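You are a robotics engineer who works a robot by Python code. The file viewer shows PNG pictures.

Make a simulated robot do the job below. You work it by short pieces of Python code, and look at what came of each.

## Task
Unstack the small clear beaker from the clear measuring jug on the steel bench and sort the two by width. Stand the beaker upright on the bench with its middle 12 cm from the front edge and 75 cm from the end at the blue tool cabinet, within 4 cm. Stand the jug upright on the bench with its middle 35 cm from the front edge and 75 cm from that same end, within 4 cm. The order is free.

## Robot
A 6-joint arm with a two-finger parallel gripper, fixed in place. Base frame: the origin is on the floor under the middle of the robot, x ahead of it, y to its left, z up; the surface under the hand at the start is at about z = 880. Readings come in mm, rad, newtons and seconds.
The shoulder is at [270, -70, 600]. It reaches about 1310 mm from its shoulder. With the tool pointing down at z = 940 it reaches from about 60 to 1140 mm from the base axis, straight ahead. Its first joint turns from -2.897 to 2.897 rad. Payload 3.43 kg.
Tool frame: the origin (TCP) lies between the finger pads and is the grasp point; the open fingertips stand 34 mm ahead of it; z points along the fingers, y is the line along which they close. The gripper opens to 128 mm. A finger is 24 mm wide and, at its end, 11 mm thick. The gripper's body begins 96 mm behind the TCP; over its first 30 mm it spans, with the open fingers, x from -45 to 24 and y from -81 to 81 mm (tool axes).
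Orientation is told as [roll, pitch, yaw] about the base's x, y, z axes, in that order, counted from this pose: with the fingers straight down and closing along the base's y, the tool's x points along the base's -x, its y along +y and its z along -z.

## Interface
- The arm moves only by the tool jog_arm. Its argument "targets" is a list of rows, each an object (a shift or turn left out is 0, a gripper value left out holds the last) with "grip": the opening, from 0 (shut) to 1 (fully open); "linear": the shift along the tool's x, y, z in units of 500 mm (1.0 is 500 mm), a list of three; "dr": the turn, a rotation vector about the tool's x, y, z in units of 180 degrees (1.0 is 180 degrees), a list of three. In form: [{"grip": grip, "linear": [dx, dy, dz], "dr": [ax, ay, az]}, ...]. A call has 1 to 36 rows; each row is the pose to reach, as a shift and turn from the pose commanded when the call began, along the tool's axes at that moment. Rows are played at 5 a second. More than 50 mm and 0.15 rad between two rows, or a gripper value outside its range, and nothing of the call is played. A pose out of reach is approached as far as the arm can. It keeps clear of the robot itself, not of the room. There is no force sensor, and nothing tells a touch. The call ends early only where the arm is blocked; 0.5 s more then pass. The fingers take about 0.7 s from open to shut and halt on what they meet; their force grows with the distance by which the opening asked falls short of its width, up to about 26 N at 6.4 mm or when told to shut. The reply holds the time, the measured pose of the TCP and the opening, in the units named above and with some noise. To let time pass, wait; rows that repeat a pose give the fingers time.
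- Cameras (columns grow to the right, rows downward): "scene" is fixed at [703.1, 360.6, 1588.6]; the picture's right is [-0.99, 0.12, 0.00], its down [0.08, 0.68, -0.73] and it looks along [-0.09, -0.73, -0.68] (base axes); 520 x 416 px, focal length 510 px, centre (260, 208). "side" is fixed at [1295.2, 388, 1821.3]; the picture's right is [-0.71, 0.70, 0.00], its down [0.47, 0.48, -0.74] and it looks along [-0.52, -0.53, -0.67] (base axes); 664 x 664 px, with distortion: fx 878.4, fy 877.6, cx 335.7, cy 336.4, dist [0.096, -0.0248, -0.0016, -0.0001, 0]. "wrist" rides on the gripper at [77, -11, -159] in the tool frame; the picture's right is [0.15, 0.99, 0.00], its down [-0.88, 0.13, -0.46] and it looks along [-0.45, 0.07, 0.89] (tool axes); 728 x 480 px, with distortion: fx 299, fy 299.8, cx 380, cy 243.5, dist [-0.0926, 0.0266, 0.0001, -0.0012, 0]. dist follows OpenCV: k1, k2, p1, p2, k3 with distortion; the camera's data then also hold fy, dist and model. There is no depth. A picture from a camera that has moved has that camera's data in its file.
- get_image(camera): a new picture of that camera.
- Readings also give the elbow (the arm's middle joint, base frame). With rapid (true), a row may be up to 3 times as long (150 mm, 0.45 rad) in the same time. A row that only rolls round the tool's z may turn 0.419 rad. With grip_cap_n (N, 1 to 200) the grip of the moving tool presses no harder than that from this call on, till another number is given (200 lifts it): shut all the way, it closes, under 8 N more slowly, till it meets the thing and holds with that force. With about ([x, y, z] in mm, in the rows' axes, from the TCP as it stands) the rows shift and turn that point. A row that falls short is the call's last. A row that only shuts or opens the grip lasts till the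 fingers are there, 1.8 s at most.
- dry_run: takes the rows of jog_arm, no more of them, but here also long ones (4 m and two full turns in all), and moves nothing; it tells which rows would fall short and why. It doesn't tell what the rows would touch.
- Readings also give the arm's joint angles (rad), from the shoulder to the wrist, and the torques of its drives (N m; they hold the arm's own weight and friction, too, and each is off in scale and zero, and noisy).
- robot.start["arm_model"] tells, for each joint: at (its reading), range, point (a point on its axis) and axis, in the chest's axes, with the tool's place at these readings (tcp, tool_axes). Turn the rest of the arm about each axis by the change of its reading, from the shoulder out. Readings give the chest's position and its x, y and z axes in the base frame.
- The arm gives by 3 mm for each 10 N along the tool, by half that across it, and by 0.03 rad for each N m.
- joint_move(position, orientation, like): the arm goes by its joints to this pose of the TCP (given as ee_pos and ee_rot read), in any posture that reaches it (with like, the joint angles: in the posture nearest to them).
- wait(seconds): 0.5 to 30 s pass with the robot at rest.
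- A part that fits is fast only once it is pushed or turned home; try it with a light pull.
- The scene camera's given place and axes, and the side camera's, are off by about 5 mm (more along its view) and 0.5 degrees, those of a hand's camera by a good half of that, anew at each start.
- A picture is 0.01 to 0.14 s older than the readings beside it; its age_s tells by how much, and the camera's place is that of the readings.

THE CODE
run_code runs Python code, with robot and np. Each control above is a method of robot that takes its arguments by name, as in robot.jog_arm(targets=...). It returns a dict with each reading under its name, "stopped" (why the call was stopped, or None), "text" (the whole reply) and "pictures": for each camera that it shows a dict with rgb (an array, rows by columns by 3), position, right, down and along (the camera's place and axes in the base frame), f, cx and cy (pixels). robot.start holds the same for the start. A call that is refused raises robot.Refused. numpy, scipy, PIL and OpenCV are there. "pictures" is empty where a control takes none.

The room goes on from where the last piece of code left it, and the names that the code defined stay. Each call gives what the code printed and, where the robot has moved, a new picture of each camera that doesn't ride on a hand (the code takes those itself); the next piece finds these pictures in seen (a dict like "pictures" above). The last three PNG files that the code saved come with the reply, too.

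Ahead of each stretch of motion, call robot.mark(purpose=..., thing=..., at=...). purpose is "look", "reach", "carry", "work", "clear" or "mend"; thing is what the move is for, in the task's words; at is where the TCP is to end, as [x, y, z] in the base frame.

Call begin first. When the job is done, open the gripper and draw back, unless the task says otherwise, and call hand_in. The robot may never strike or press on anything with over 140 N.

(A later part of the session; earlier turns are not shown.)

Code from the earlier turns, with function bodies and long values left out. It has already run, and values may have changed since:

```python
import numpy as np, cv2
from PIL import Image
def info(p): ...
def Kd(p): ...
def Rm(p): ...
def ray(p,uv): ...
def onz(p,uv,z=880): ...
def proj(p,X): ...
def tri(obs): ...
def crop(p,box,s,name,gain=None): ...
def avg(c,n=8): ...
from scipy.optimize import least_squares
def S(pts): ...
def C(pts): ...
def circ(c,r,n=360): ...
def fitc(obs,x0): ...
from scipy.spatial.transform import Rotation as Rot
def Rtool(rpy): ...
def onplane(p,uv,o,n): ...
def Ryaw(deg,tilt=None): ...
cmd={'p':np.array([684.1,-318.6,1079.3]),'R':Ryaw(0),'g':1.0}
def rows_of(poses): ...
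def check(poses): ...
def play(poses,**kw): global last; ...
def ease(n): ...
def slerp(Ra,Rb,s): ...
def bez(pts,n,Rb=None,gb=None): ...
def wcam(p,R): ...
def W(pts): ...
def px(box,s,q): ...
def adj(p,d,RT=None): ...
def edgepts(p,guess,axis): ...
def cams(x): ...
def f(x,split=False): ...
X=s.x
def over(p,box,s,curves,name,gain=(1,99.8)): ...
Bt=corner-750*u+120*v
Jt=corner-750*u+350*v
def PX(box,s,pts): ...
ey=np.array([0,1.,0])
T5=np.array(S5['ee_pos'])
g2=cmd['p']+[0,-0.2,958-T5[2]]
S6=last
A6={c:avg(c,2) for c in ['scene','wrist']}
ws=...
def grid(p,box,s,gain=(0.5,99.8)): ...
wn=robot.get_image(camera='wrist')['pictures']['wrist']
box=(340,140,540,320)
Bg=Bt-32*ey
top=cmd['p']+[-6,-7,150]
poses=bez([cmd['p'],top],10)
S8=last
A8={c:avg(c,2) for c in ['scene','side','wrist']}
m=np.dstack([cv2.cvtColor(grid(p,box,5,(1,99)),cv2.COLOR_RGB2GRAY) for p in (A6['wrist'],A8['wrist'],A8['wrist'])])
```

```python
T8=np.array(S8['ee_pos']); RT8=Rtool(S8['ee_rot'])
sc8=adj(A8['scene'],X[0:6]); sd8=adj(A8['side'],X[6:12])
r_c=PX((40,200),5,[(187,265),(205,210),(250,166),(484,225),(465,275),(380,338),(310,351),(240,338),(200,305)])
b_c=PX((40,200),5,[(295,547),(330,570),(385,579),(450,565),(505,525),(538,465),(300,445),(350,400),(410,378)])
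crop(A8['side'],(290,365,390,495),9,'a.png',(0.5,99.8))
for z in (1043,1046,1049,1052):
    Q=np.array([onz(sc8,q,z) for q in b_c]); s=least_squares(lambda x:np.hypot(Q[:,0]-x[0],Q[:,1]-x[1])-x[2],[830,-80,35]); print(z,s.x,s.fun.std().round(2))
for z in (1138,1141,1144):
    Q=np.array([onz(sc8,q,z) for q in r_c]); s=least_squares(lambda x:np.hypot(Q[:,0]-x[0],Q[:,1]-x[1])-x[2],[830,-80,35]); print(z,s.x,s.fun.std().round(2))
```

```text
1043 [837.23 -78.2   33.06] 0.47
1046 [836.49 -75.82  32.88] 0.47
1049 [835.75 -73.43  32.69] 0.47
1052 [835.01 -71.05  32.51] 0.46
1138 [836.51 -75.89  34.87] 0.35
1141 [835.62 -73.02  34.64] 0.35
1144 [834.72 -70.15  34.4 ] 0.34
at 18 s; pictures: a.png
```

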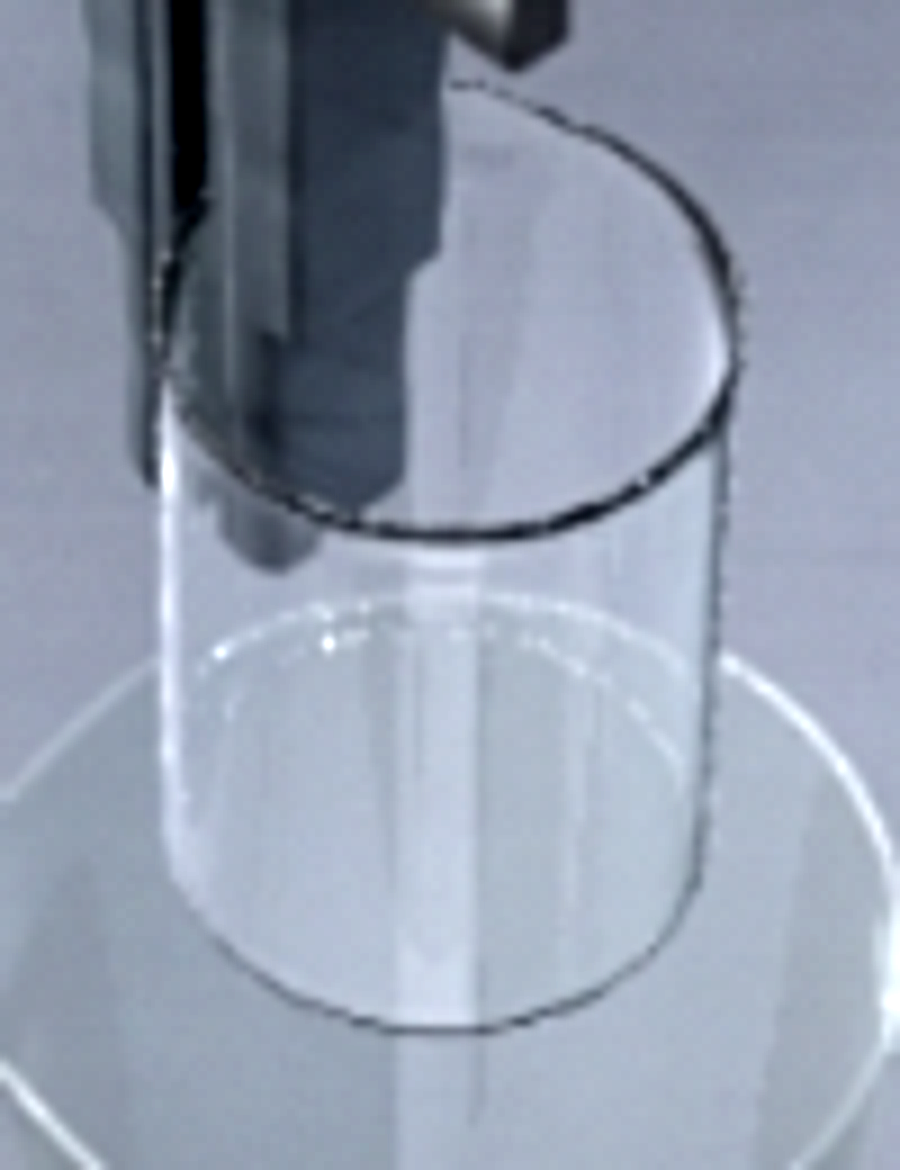

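```python
Bg=Bt-32.5*ey+[0,0,956.5]
p0=cmd['p'].copy(); d=Bg-p0; d[2]=0
poses=bez([p0,p0+0.6*d+[0,0,12],Bg+[0,0,175],Bg+[0,0,90],Bg],19)
poses=poses[:-1]+[(Bg+[0,0,0.8],cmd['R'],0.0),poses[-1]] if False else poses
jc0=np.array([834.3,-75.5])
for p,_,_ in poses: print(np.round(p),round(np.linalg.norm(p[:2]+[0,32]-jc0)-60-36),round(p[2]-78.5-1025))
print(check(poses)); dr=robot.dry_run(targets=rows_of(poses))['text']; print(dr)
if 'every row' in dr:
    robot.mark(purpose='carry',thing='small clear beaker',at=[float(t) for t in Bg])
    play(poses); S9=last
    A9={c:avg(c,2) for c in ['scene','side','wrist']}
    m=np.dstack([cv2.cvtColor(grid(p,box,5,(1,99)),cv2.COLOR_RGB2GRAY) for p in (A6['wrist'],A9['wrist'],A9['wrist'])])
    Image.fromarray(m).save('a.png')
    crop(A9['scene'],(210,160,310,280),8,'b.png')
    crop(A9['side'],(280,290,400,430),7,'c.png',(0.5,99.8))
```

```text
[ 834. -108. 1125.] -95 22
[ 828. -114. 1126.] -87 22
[ 819. -124. 1127.] -73 23
[ 807. -138. 1128.] -55 24
[ 791. -155. 1128.] -32 25
[ 773. -175. 1129.] -5 26
[ 753. -198. 1129.] 25 25
[ 732. -222. 1127.] 57 23
[ 710. -247. 1122.] 91 19
[ 688. -271. 1114.] 124 10
[ 668. -293. 1098.] 154 -5
[ 653. -310. 1076.] 176 -28
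[ 644. -320. 1049.] 190 -54
[ 640. -325. 1023.] 196 -81
[ 638. -327. 1000.] 198 -104
[ 638. -327.  981.] 199 -122
[ 637. -327.  968.] 199 -136
[ 637. -327.  959.] 199 -144
[ 637. -327.  956.] 199 -147
[np.float64(34.04320334512137), 0]
every row is in reach
stopped: None
clock: 22.2
ee_pos: [637.9, -327.8, 956.5]
ee_rot: [0.0, 0.003, 0.001]
grip_width: 5.0
joint angles: [0.609, -0.15, 0.0, 1.737, -0.002, 1.553, -0.613]
joint torques: [0.7, -10.67, 0.71, -16.52, -0.18, -0.11, 0.04]
elbow: [237.4, -46.3, 1173.0]
joints allow a turn about the tool's z of: [3.491, -2.269]
chest position: [270.3, -0.9, 598.4]
chest axes: [[1.0, 0.0, -0.0013], [0.0, 1.0, 0.0011], [0.0013, -0.0011, 1.0]]
cmd [ 637.42 -327.15  956.5 ]
at 22 s; pictures: scene, side, a.png, b.png, c.png
```

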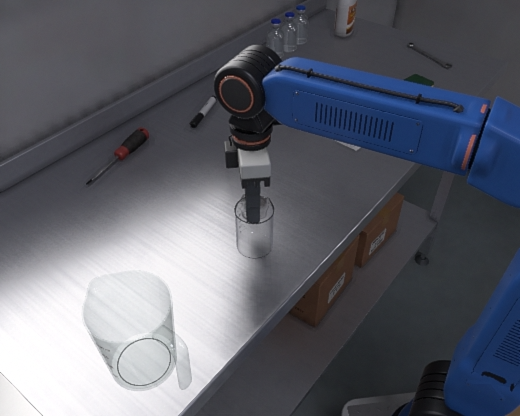

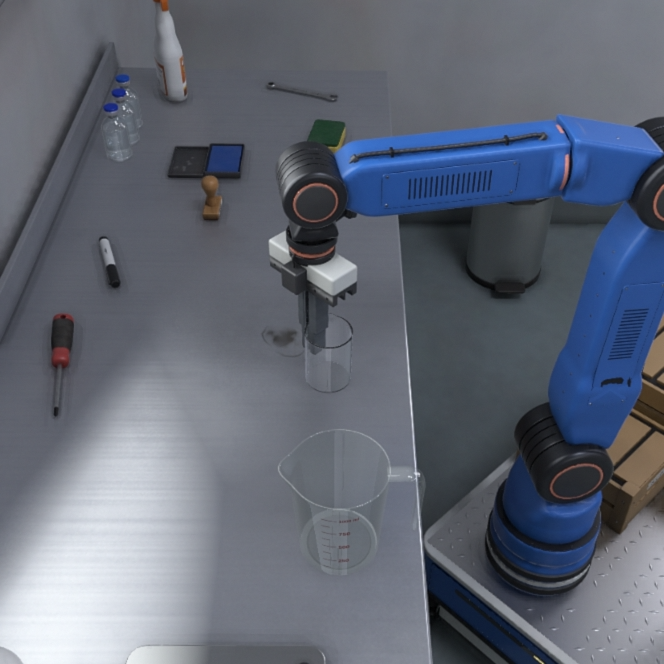

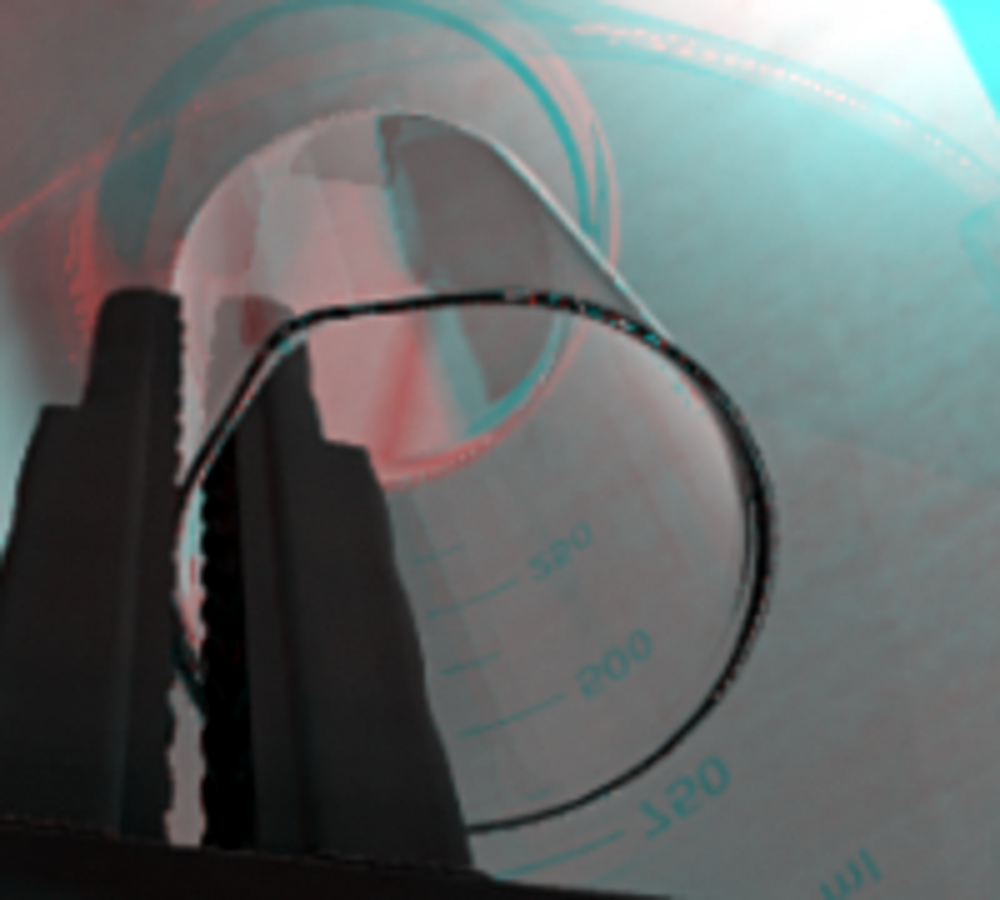

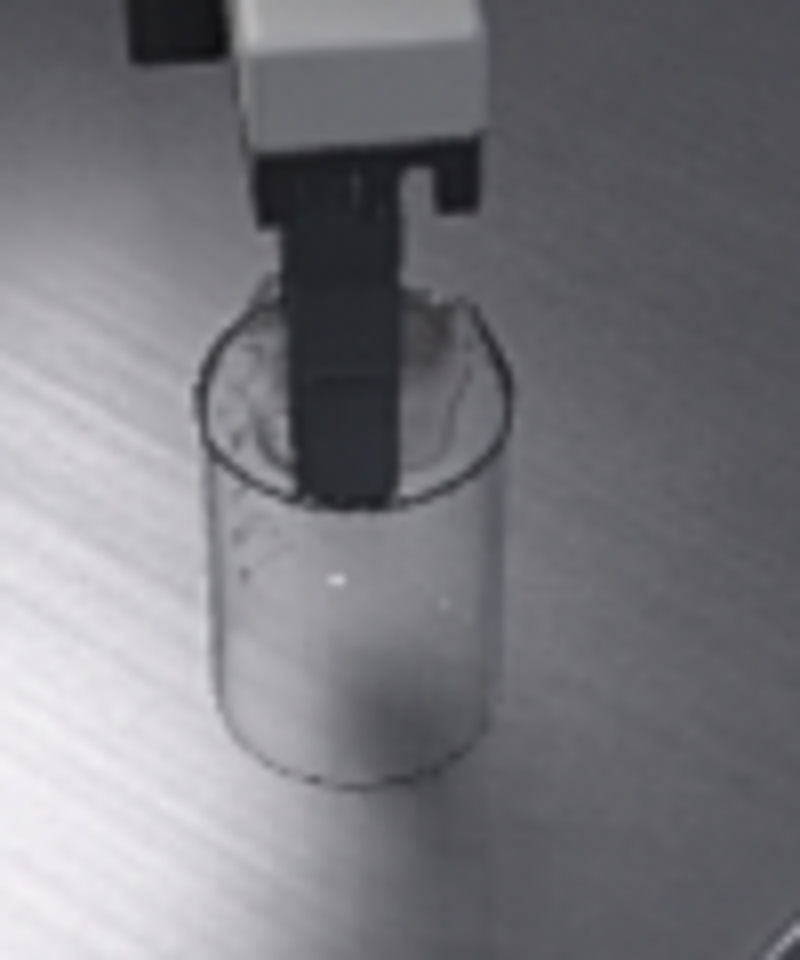

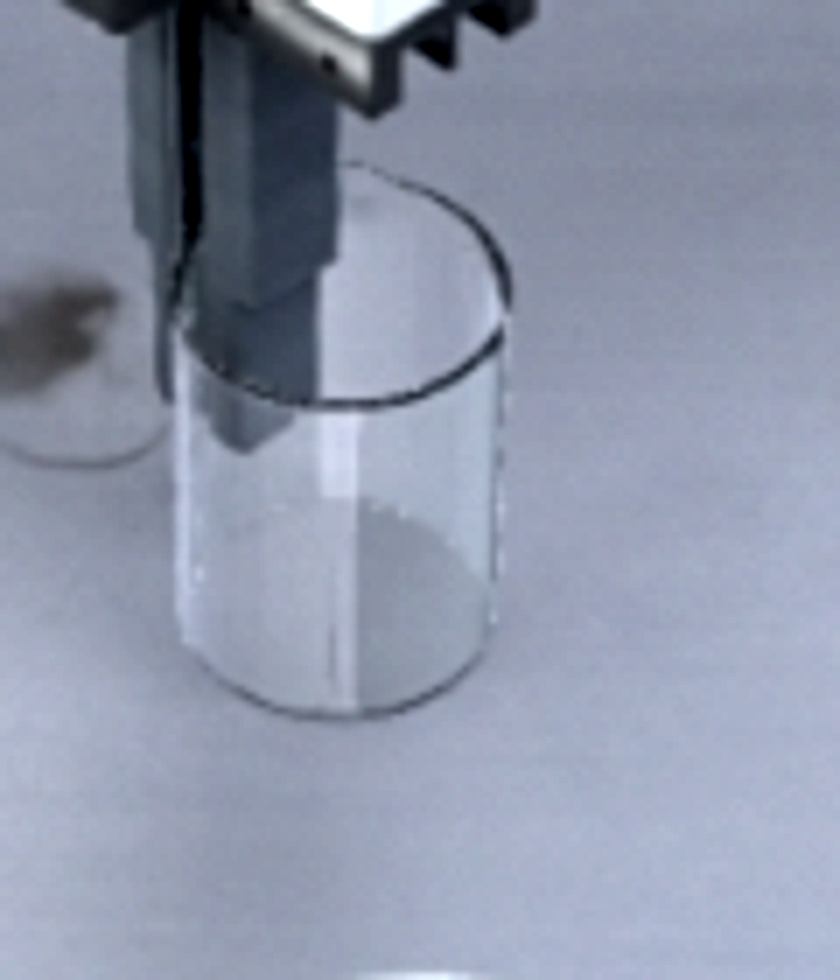

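```python
T9=np.array(S9['ee_pos']); RT9=Rtool(S9['ee_rot'])
w9=adj(A9['wrist'],X[12:18],RT9)
print(proj(w9,[X[19],X[20],X[18]]))
crop(A9['wrist'],(0,0,728,480),2,'a.png')
q=proj(w9,[X[19],X[20],X[18]])[0].astype(int); bx=(q[0]-40,q[1]-70,q[0]+100,q[1]+50); print(bx)
crop(A9['wrist'],bx,6,'b.png',(0.5,99))
crop(A9['side'],(260,410,440,590),6,'c.png',(0.5,99.8))
```

```text
[[250.15 170.67]]
(np.int64(210), np.int64(100), np.int64(350), np.int64(220))
at 22 s; pictures: a.png, b.png, c.png
```

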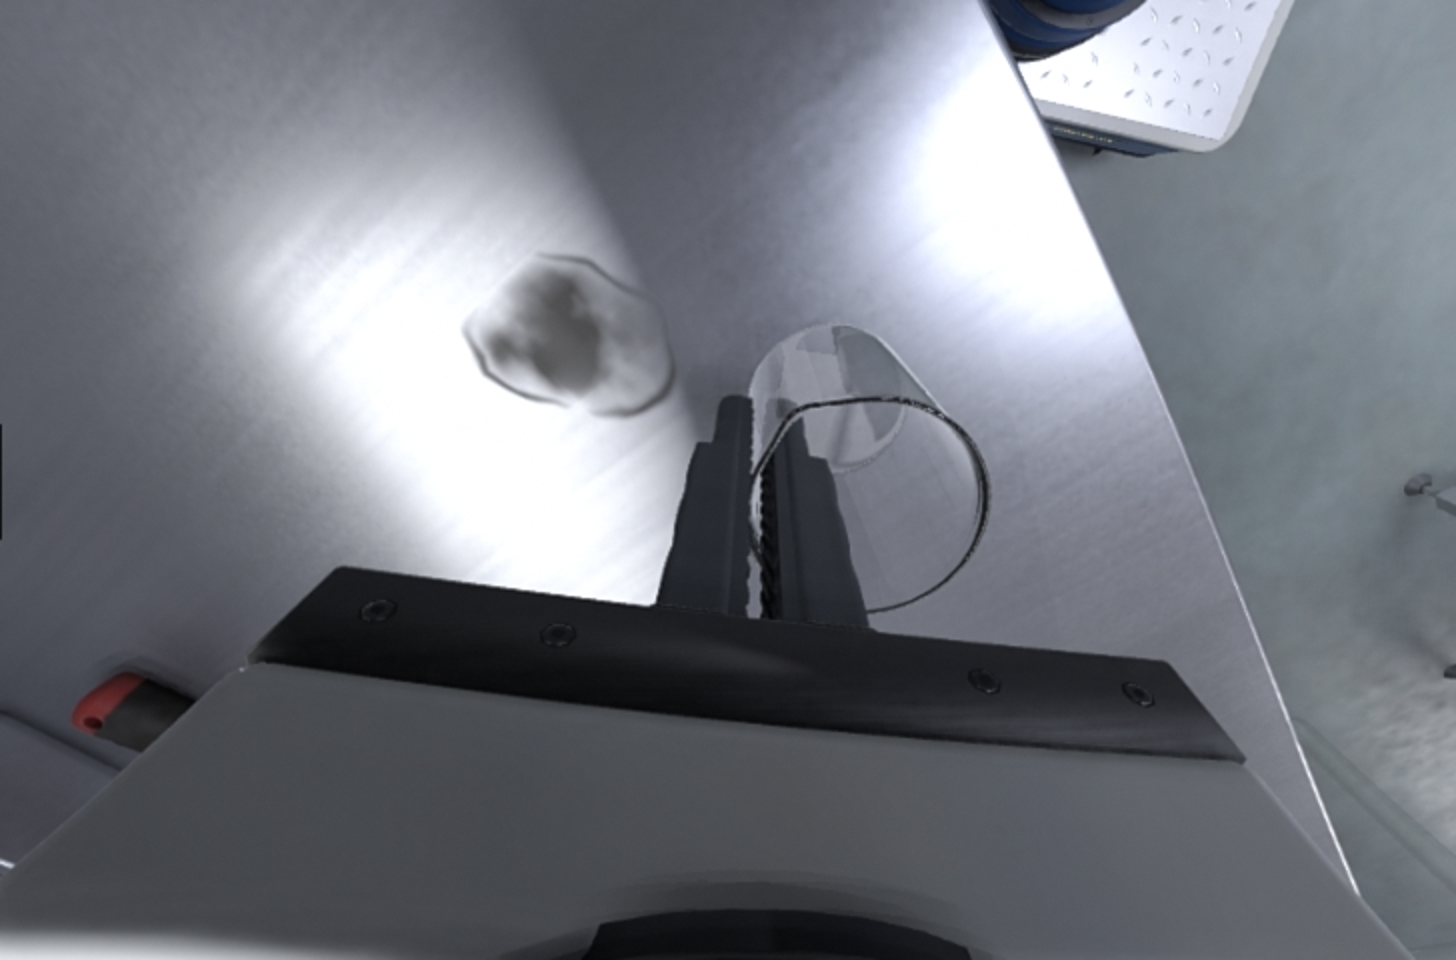

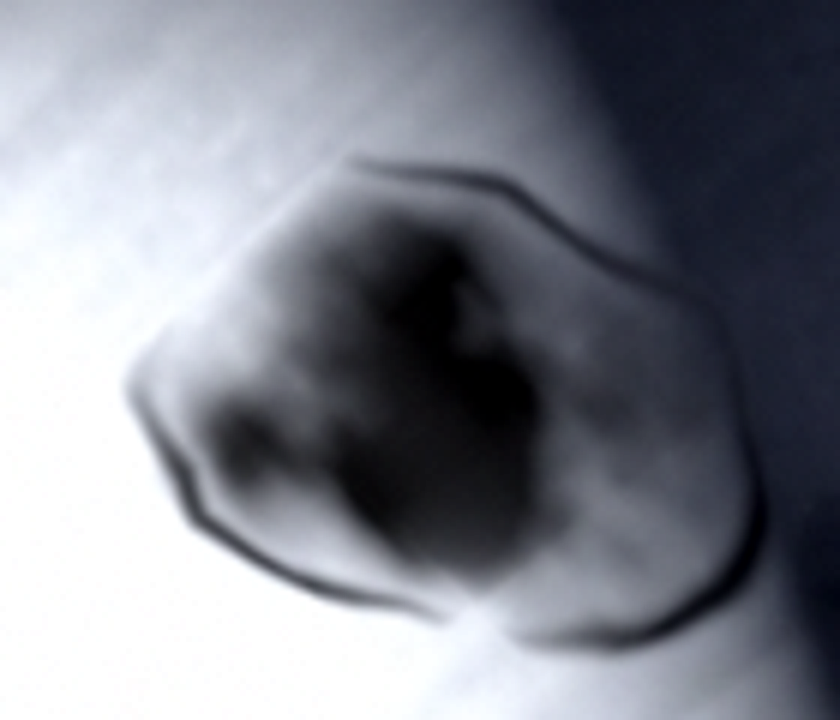

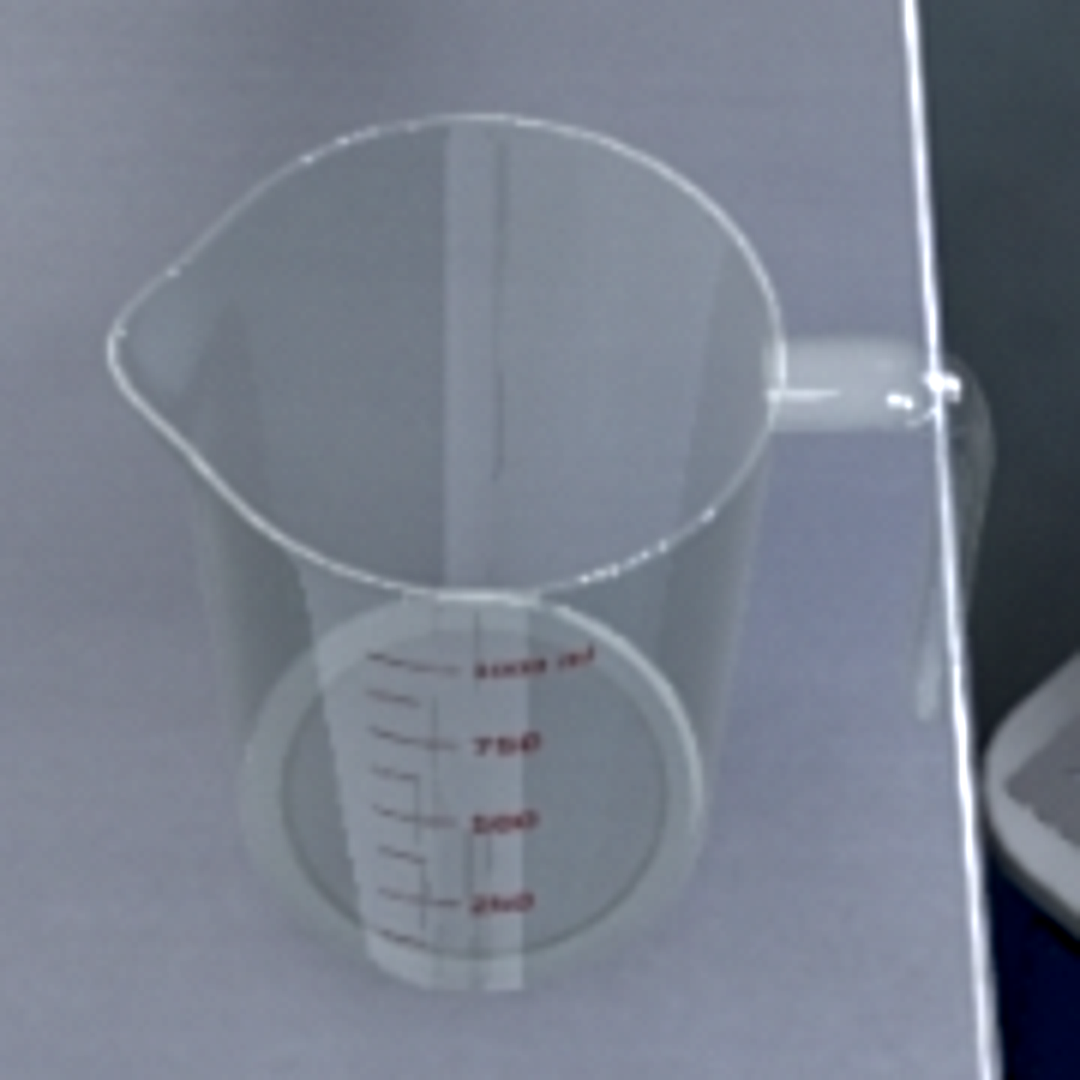

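```python
sc9=adj(avg('scene',6),X[0:6]); sd9=adj(avg('side',6),X[6:12])
jc=np.array([834.0,-76.3])
cur=[(circ([*jc,z],49.5+(z-880)*np.tan(np.radians(4.0)),70),(255,0,0)) for z in (882,920,960,1000,1023)]
over(sc9,np.array([70,255,210,400]),8,cur,'a.png',(2,99.9))
over(sd9,np.array([260,410,440,590]),6,cur,'b.png',(0.5,97))
```

```text
at 22 s; pictures: a.png, b.png
```

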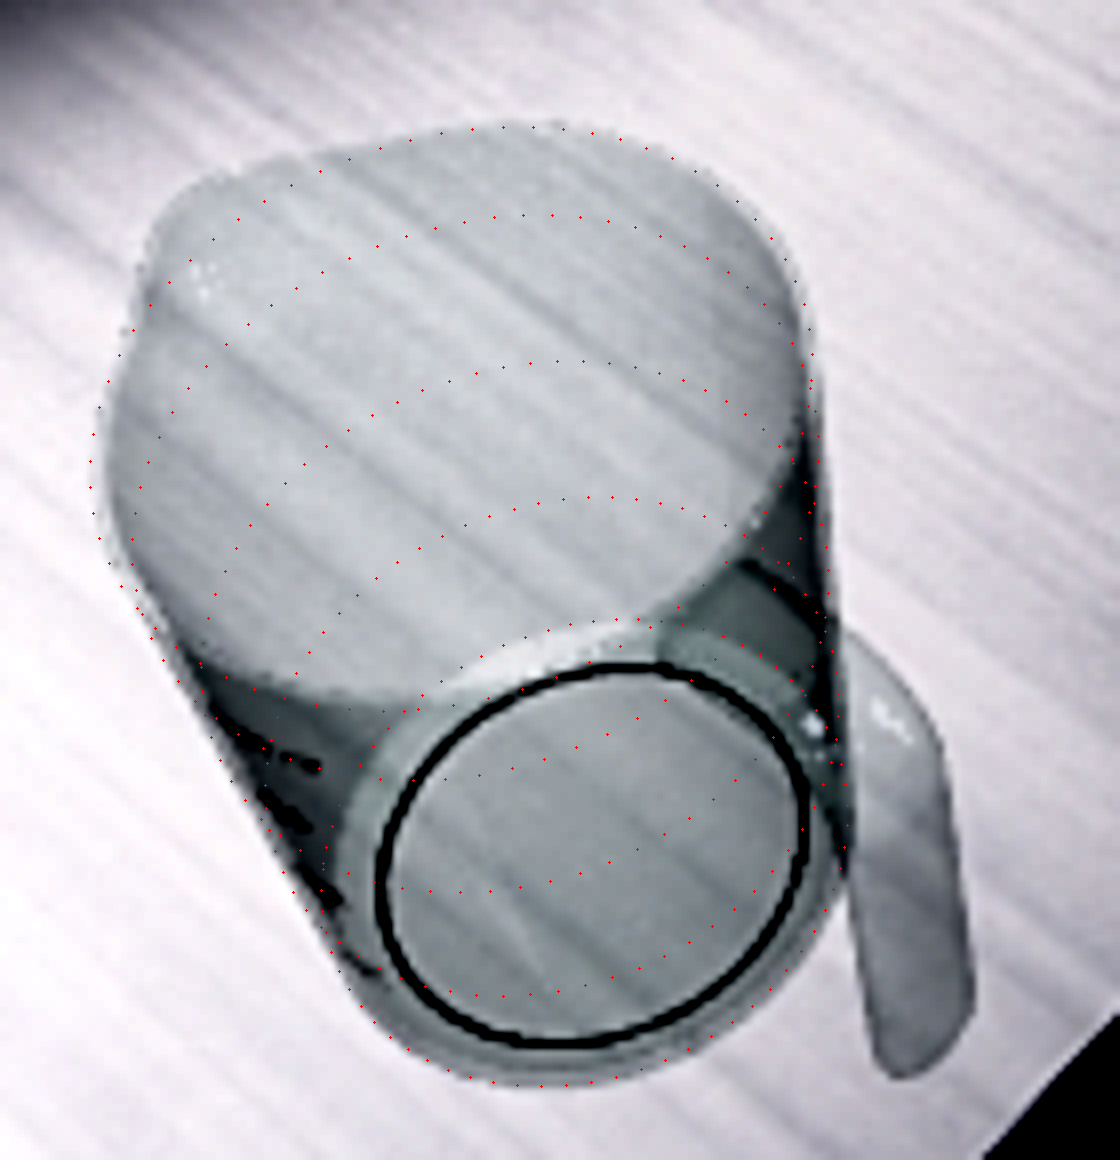

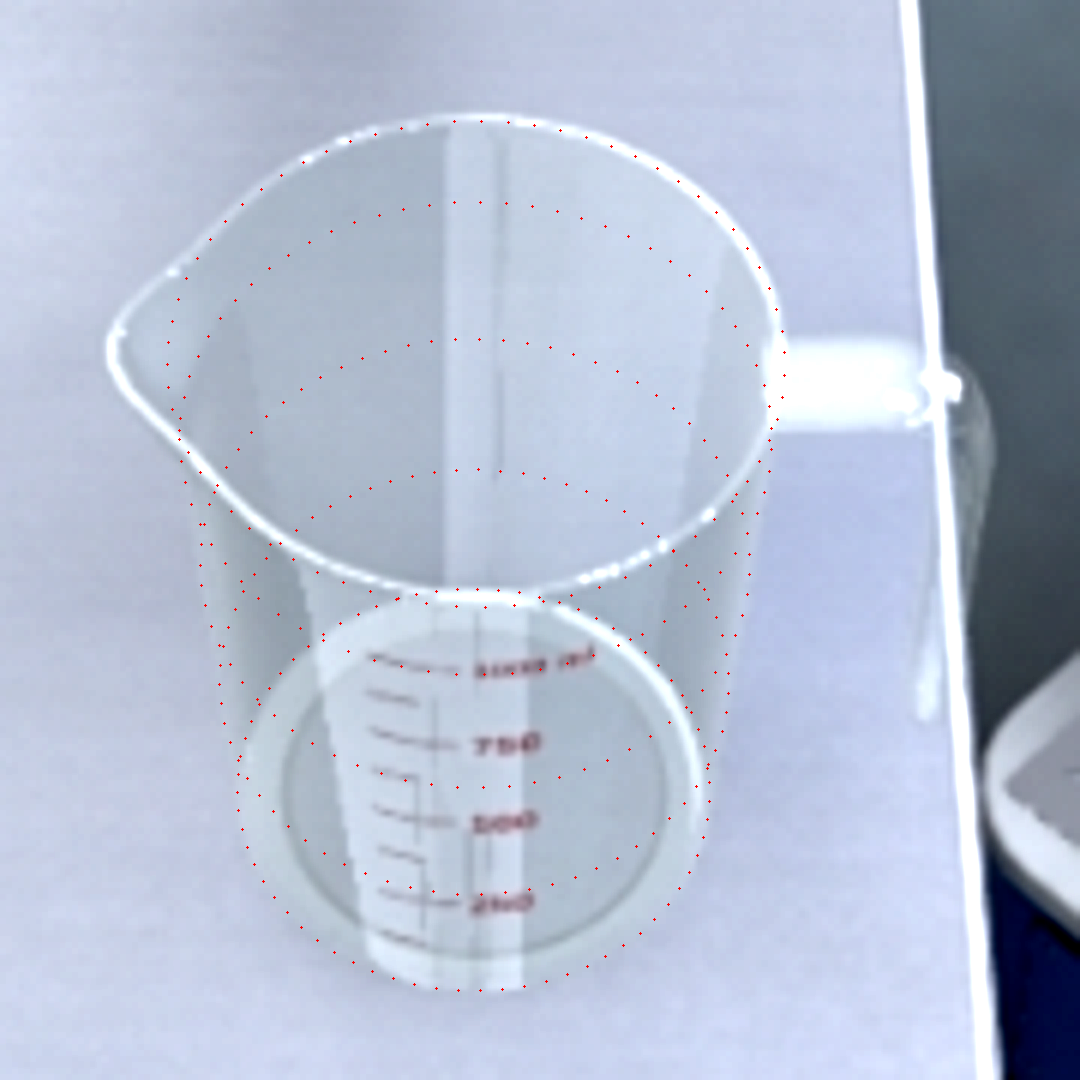

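```python
robot.mark(purpose='clear',thing='small clear beaker',at=[637.4,-327.2,1030.])
pl=cmd['p']+[0,0,-1.2]; G=24/128
poses=[(pl,cmd['R'],0.0),(pl,cmd['R'],G)]
up=pl+[0,0,75]
poses+=[(pl+(up-pl)*s,cmd['R'],G) for s in ease(5)]
print(check(poses))
play(poses); S10=last
A10={c:avg(c,2) for c in ['scene','side','wrist']}
w10=adj(A10['wrist'],X[12:18],Rtool(S10['ee_rot']))
over(w10,np.array([320,110,540,310]),5,[(circ([Bt[0],Bt[1],973],34.3,90),(255,0,0))],'a.png')
crop(A10['side'],(280,290,400,430),6,'c.png',(0.5,99.8))
```

```text
[np.float64(23.176274578121138), 0]
stopped: None
clock: 24.3
ee_pos: [637.5, -325.4, 1029.8]
ee_rot: [0.0, 0.005, 0.001]
grip_width: 23.8
joint angles: [0.607, -0.133, 0.0, 1.567, -0.002, 1.707, -0.609]
joint torques: [0.16, -11.33, 0.53, -15.74, -0.08, -0.06, 0.06]
elbow: [242.4, -52.3, 1173.6]
joints allow a turn about the tool's z of: [3.491, -2.269]
chest position: [270.3, -0.9, 598.4]
chest axes: [[1.0, 0.0, -0.0013], [0.0, 1.0, 0.0011], [0.0013, -0.0011, 1.0]]
cmd [ 637.42 -327.15 1030.3 ]
at 24 s; pictures: scene, side, a.png, c.png
```

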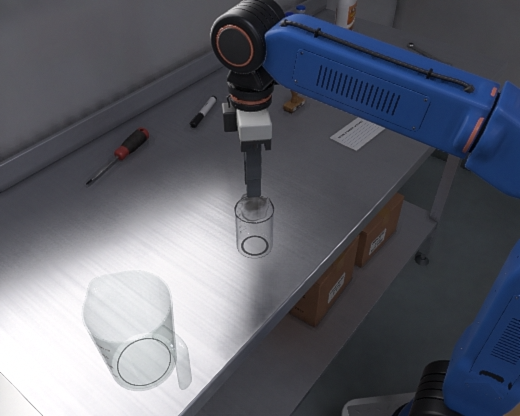

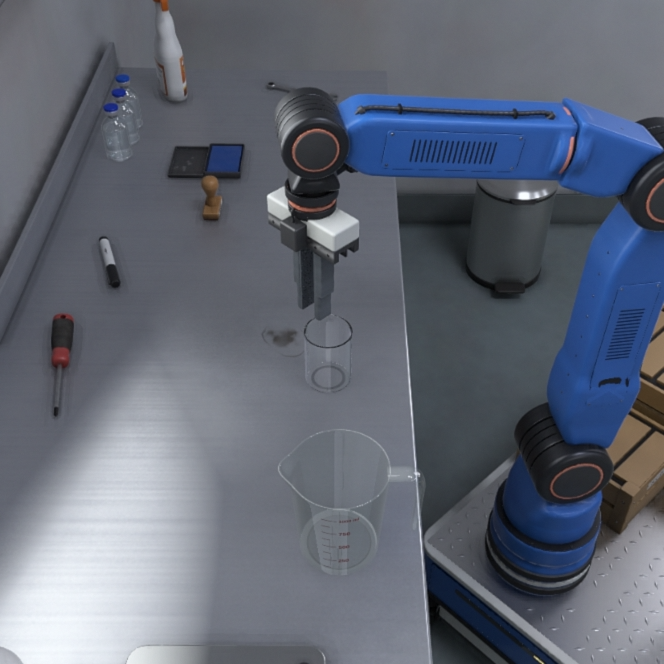

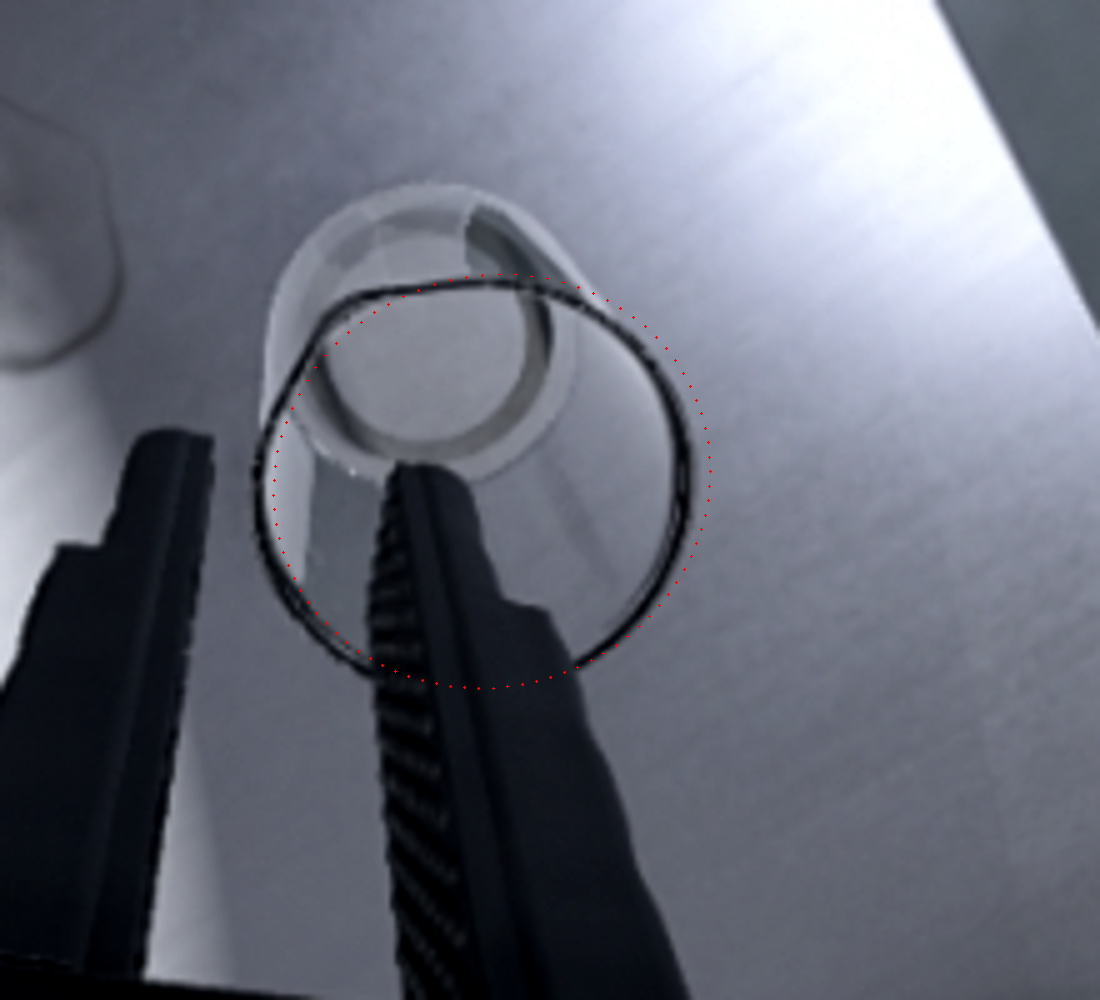

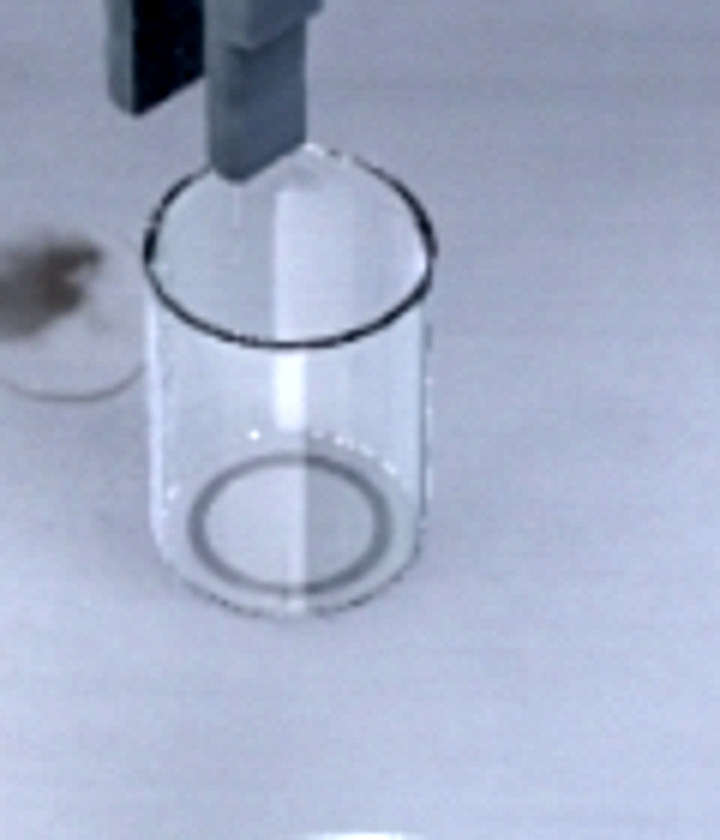

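```python
jc=np.array([833.7,-76.5,0])
RJ=Rot.from_euler('x',-4,degrees=True).as_matrix()@Ryaw(0); ax=-RJ[:,2]
gj=jc+56*ey+[0,0,1007]
p0=cmd['p'].copy()
def bezpts(pts,n=400):
    pts=np.array(pts,float); t=np.linspace(0,1,n)[:,None,None]; Q=np.repeat(pts[None],n,0)
    while Q.shape[1]>1: Q=Q[:,:-1]*(1-t)+Q[:,1:]*t
    return Q[:,0]
def along(Q,s):
    L=np.r_[0,np.cumsum(np.linalg.norm(np.diff(Q,axis=0),axis=1))]; L/=L[-1]
    return np.array([np.interp(s,L,Q[:,k]) for k in range(3)]).T
h=gj+72*ax; d=h-p0; d[2]=0
Q=np.vstack([bezpts([p0,p0+0.2*d+[0,0,65],h+ax*70,h]),bezpts([h,gj])[1:]])
n=19; t=np.arange(1,n+1)/n
from scipy.stats import beta
s=beta.cdf(t,1.9,2.7); s[-1]=1
pts=along(Q,s)
poses=[(p,slerp(cmd['R'],RJ,min(1,k/0.7)),G) for p,k in zip(pts,s)]
poses=poses[:-2]+[poses[-1]]
for p,R,_ in poses:
    tip=p+R[:,2]*34; print(np.round(p),'tip r',round(np.linalg.norm((tip-jc)[:2]),1),'dx',round(tip[0]-jc[0]),'over rim',round(tip[2]-1024))
print(check(poses)); print(robot.dry_run(targets=rows_of(poses))['text'])
```

```text
[ 641. -322. 1035.] tip r 312.4 dx -193 over rim -23
[ 649. -308. 1046.] tip r 296.2 dx -184 over rim -12
[ 663. -287. 1059.] tip r 271.4 dx -171 over rim 1
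[ 679. -260. 1072.] tip r 240.0 dx -154 over rim 14
[ 699. -229. 1084.] tip r 204.1 dx -135 over rim 26
[ 720. -195. 1094.] tip r 165.4 dx -114 over rim 36
[ 741. -161. 1102.] tip r 126.0 dx -92 over rim 44
[ 763. -126. 1108.] tip r 87.5 dx -71 over rim 50
[ 784.  -93. 1111.] tip r 53.3 dx -50 over rim 54
[ 803.  -62. 1111.] tip r 32.9 dx -30 over rim 53
[ 821.  -34. 1105.] tip r 42.0 dx -13 over rim 47
[ 833.  -16. 1087.] tip r 58.0 dx -1 over rim 29
[ 834.  -17. 1062.] tip r 57.5 dx 0 over rim 4
[ 834.  -18. 1042.] tip r 56.1 dx 0 over rim -16
[ 834.  -19. 1027.] tip r 55.0 dx 0 over rim -31
[ 834.  -20. 1017.] tip r 54.3 dx 0 over rim -41
[ 834.  -20. 1010.] tip r 53.9 dx 0 over rim -48
[ 834.  -20. 1007.] tip r 53.6 dx 0 over rim -51
[np.float64(41.656616608884484), 0.008824722161243475]
every row is in reach
at 24 s; pictures: scene, side
```

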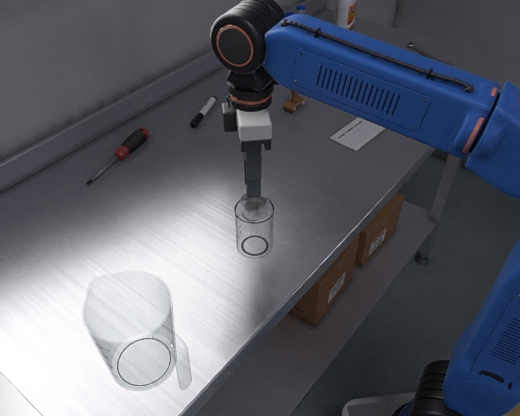

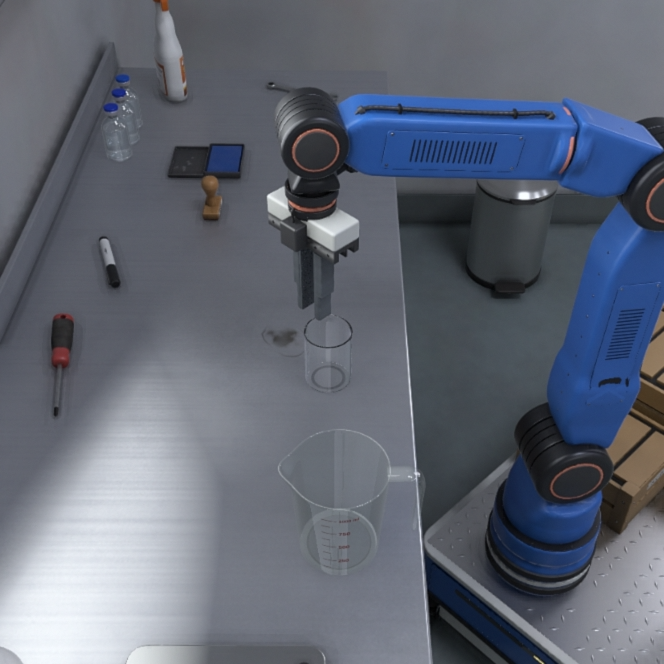

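```python
Q=np.vstack([bezpts([p0,p0+0.2*d+[0,0,60],h+ax*52,h]),bezpts([h,gj])[1:]])
Ltot=np.linalg.norm(np.diff(Q,axis=0),axis=1).sum()
steps=np.array([8,20,31,39,43,43,41,37,31,25,19,15,14,15,16,16,14,10,5.]); print(Ltot,steps.sum())
s=np.cumsum(steps)/steps.sum(); pts=along(Q,s)
poses=[(p,slerp(cmd['R'],RJ,min(1,k/0.7)),G) for p,k in zip(pts,s)]
ok=True
for p,R,_ in poses:
    tip=p+R[:,2]*34; print(np.round(p),'tip r',round(np.linalg.norm((tip-jc)[:2]),1),'dx',round(tip[0]-jc[0]),'over rim',round(tip[2]-1024))
poses+=[(poses[-1][0],RJ,0.0)]
print(check(poses))
robot.mark(purpose='reach',thing='clear measuring jug',at=[float(t) for t in gj])
play(poses); S11=last
A11={c:avg(c,2) for c in ['scene','side','wrist']}
T11=np.array(S11['ee_pos']); RT11=Rtool(S11['ee_rot'])
w11=adj(A11['wrist'],X[12:18],RT11)
over(w11,np.array([140,90,470,330]),4,[(circ([*jc[:2],1023.4],58.8,120),(0,200,0))],'a.png')
over(adj(A11['scene'],X[0:6]),np.array([70,255,210,400]),6,cur,'b.png',(2,99.9))
```

```text
462.3890560346201 442.0
[ 641. -321. 1035.] tip r 311.7 dx -193 over rim -23
[ 651. -306. 1046.] tip r 293.9 dx -183 over rim -12
[ 666. -281. 1059.] tip r 264.6 dx -167 over rim 1
[ 687. -248. 1072.] tip r 226.5 dx -147 over rim 14
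[ 710. -211. 1083.] tip r 183.8 dx -124 over rim 25
[ 733. -174. 1092.] tip r 140.8 dx -100 over rim 34
[ 756. -138. 1098.] tip r 100.2 dx -78 over rim 40
[ 776. -105. 1101.] tip r 65.1 dx -57 over rim 44
[ 793.  -78. 1103.] tip r 40.4 dx -40 over rim 45
[ 807.  -56. 1102.] tip r 32.1 dx -26 over rim 44
[ 818.  -39. 1099.] tip r 38.4 dx -16 over rim 41
[ 826.  -26. 1095.] tip r 48.3 dx -8 over rim 37
[ 833.  -17. 1086.] tip r 57.3 dx -1 over rim 28
[ 834.  -16. 1071.] tip r 58.1 dx 0 over rim 13
[ 834.  -17. 1054.] tip r 56.9 dx 0 over rim -4
[ 834.  -18. 1037.] tip r 55.7 dx 0 over rim -21
[ 834.  -19. 1023.] tip r 54.7 dx 0 over rim -35
[ 834.  -20. 1012.] tip r 54.0 dx 0 over rim -46
[ 834.  -20. 1007.] tip r 53.6 dx 0 over rim -51
[np.float64(44.97854706601981), 0.009702541413801712]
stopped: None
clock: 29.2
ee_pos: [834.1, -19.4, 1005.5]
ee_rot: [-0.069, -0.001, -0.001]
grip_width: 4.8
joint angles: [-0.12, 0.068, 0.0, 1.41, -0.07, 1.669, 0.115]
joint torques: [1.04, -21.95, 1.01, -16.05, -0.22, -0.01, 0.03]
elbow: [351.7, -61.2, 1169.0]
joints allow a turn about the tool's z of: [2.793, -2.967]
chest position: [270.5, -0.5, 598.4]
chest axes: [[1.0, 0.0, -0.0016], [0.0, 1.0, 0.0006], [0.0016, -0.0006, 1.0]]
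cmd [ 833.7  -20.5 1007. ]
at 29 s; pictures: scene, side, a.png, b.png
```

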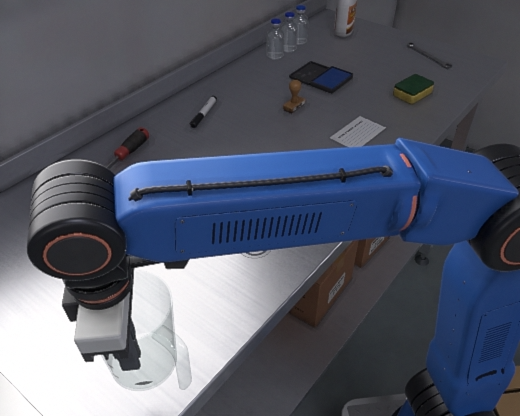

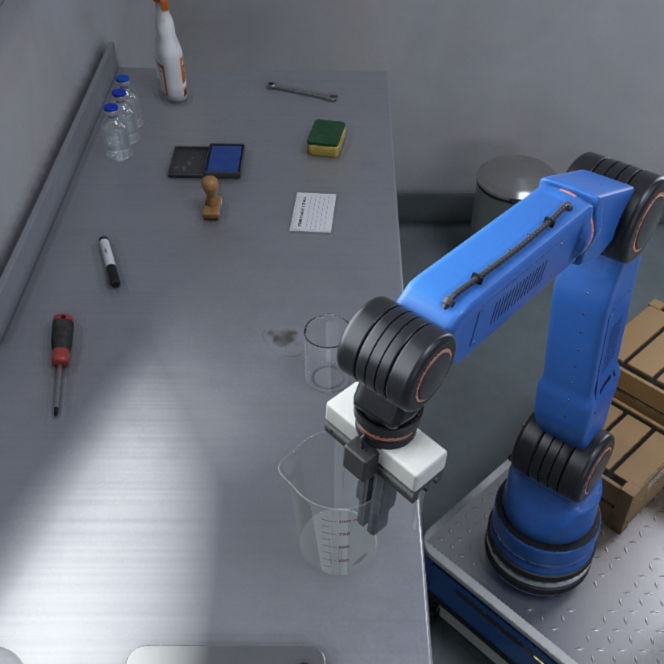

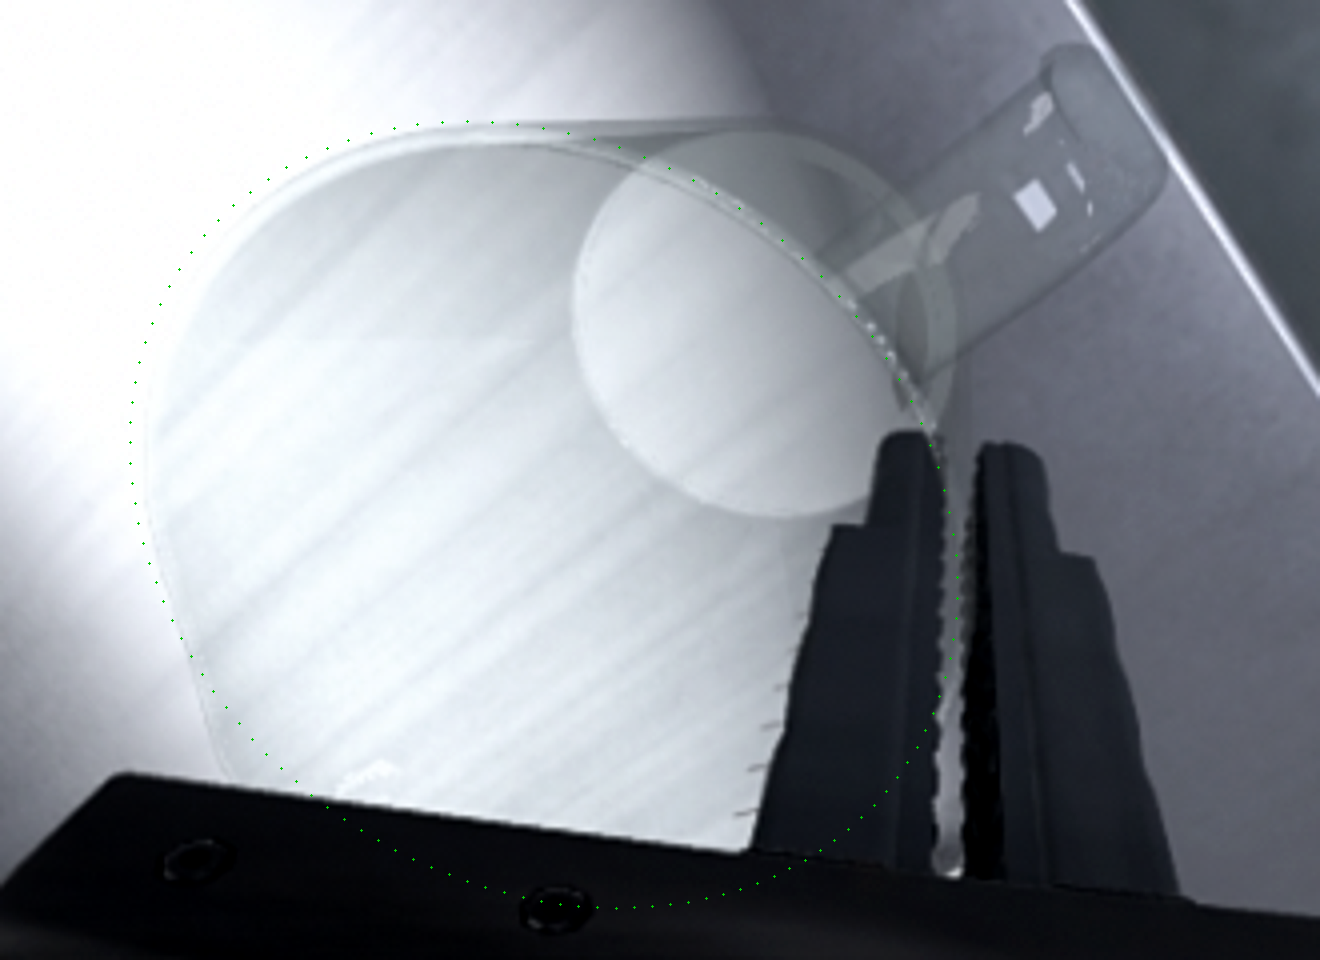

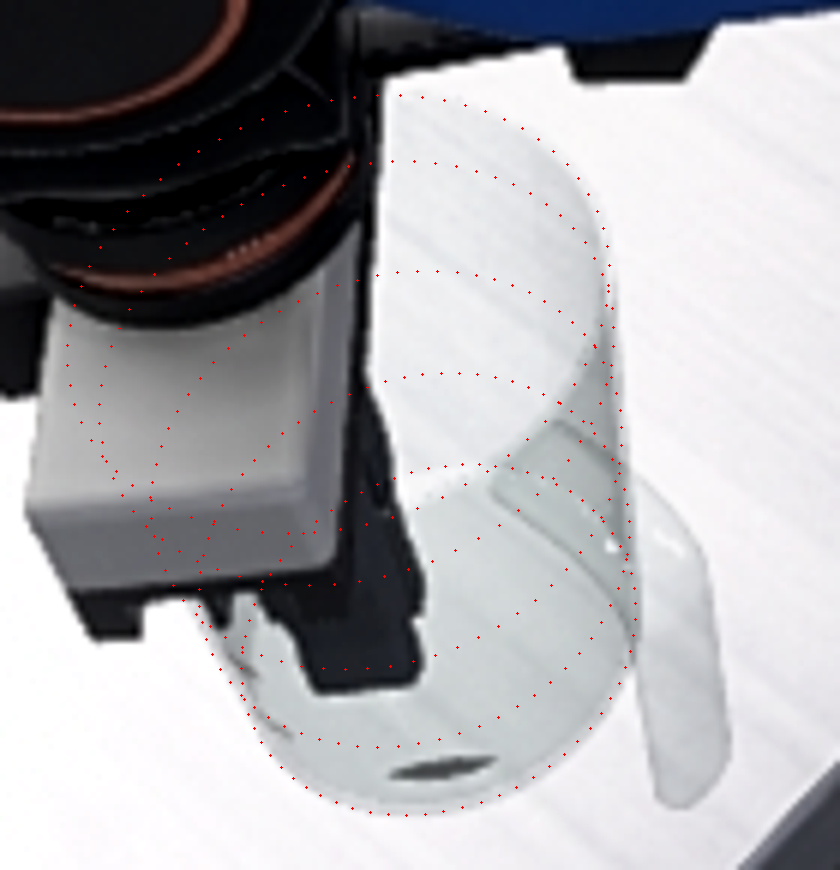

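```python
Jg=Jt+56*ey+[0,0,1006.5]
robot.mark(purpose='carry',thing='clear measuring jug',at=[float(t) for t in Jg])
play(bez([cmd['p'],cmd['p']+[0,0,25]],4)); S12=last
A12={c:avg(c,2) for c in ['scene','side','wrist']}
bx=(140,90,470,330)
m=np.dstack([cv2.cvtColor(grid(p,bx,4,(20,99)),cv2.COLOR_RGB2GRAY) for p in (A11['wrist'],A12['wrist'],A12['wrist'])])
Image.fromarray(m).save('a.png')
dz=np.array(S12['ee_pos'])-T11; print(dz)
over(adj(A12['side'],X[6:12]),np.array([260,390,440,590]),5,[(c+dz,col) for c,col in cur],'b.png',(0.5,97))
```

```text
stopped: None
clock: 30.3
ee_pos: [833.3, -20.5, 1030.2]
ee_rot: [-0.073, -0.001, 0.0]
grip_width: 4.9
joint angles: [-0.124, 0.079, 0.0, 1.347, -0.075, 1.723, 0.113]
joint torques: [1.18, -21.61, 0.07, -16.37, -0.22, -0.15, 0.03]
elbow: [359.5, -58.4, 1165.9]
joints allow a turn about the tool's z of: [2.793, -2.967]
chest position: [270.5, -0.5, 598.3]
chest axes: [[1.0, 0.0, -0.0017], [0.0, 1.0, 0.0006], [0.0017, -0.0006, 1.0]]
cmd [ 833.7  -20.5 1032. ]
[-0.8 -1.1 24.7]
at 30 s; pictures: scene, side, a.png, b.png
```

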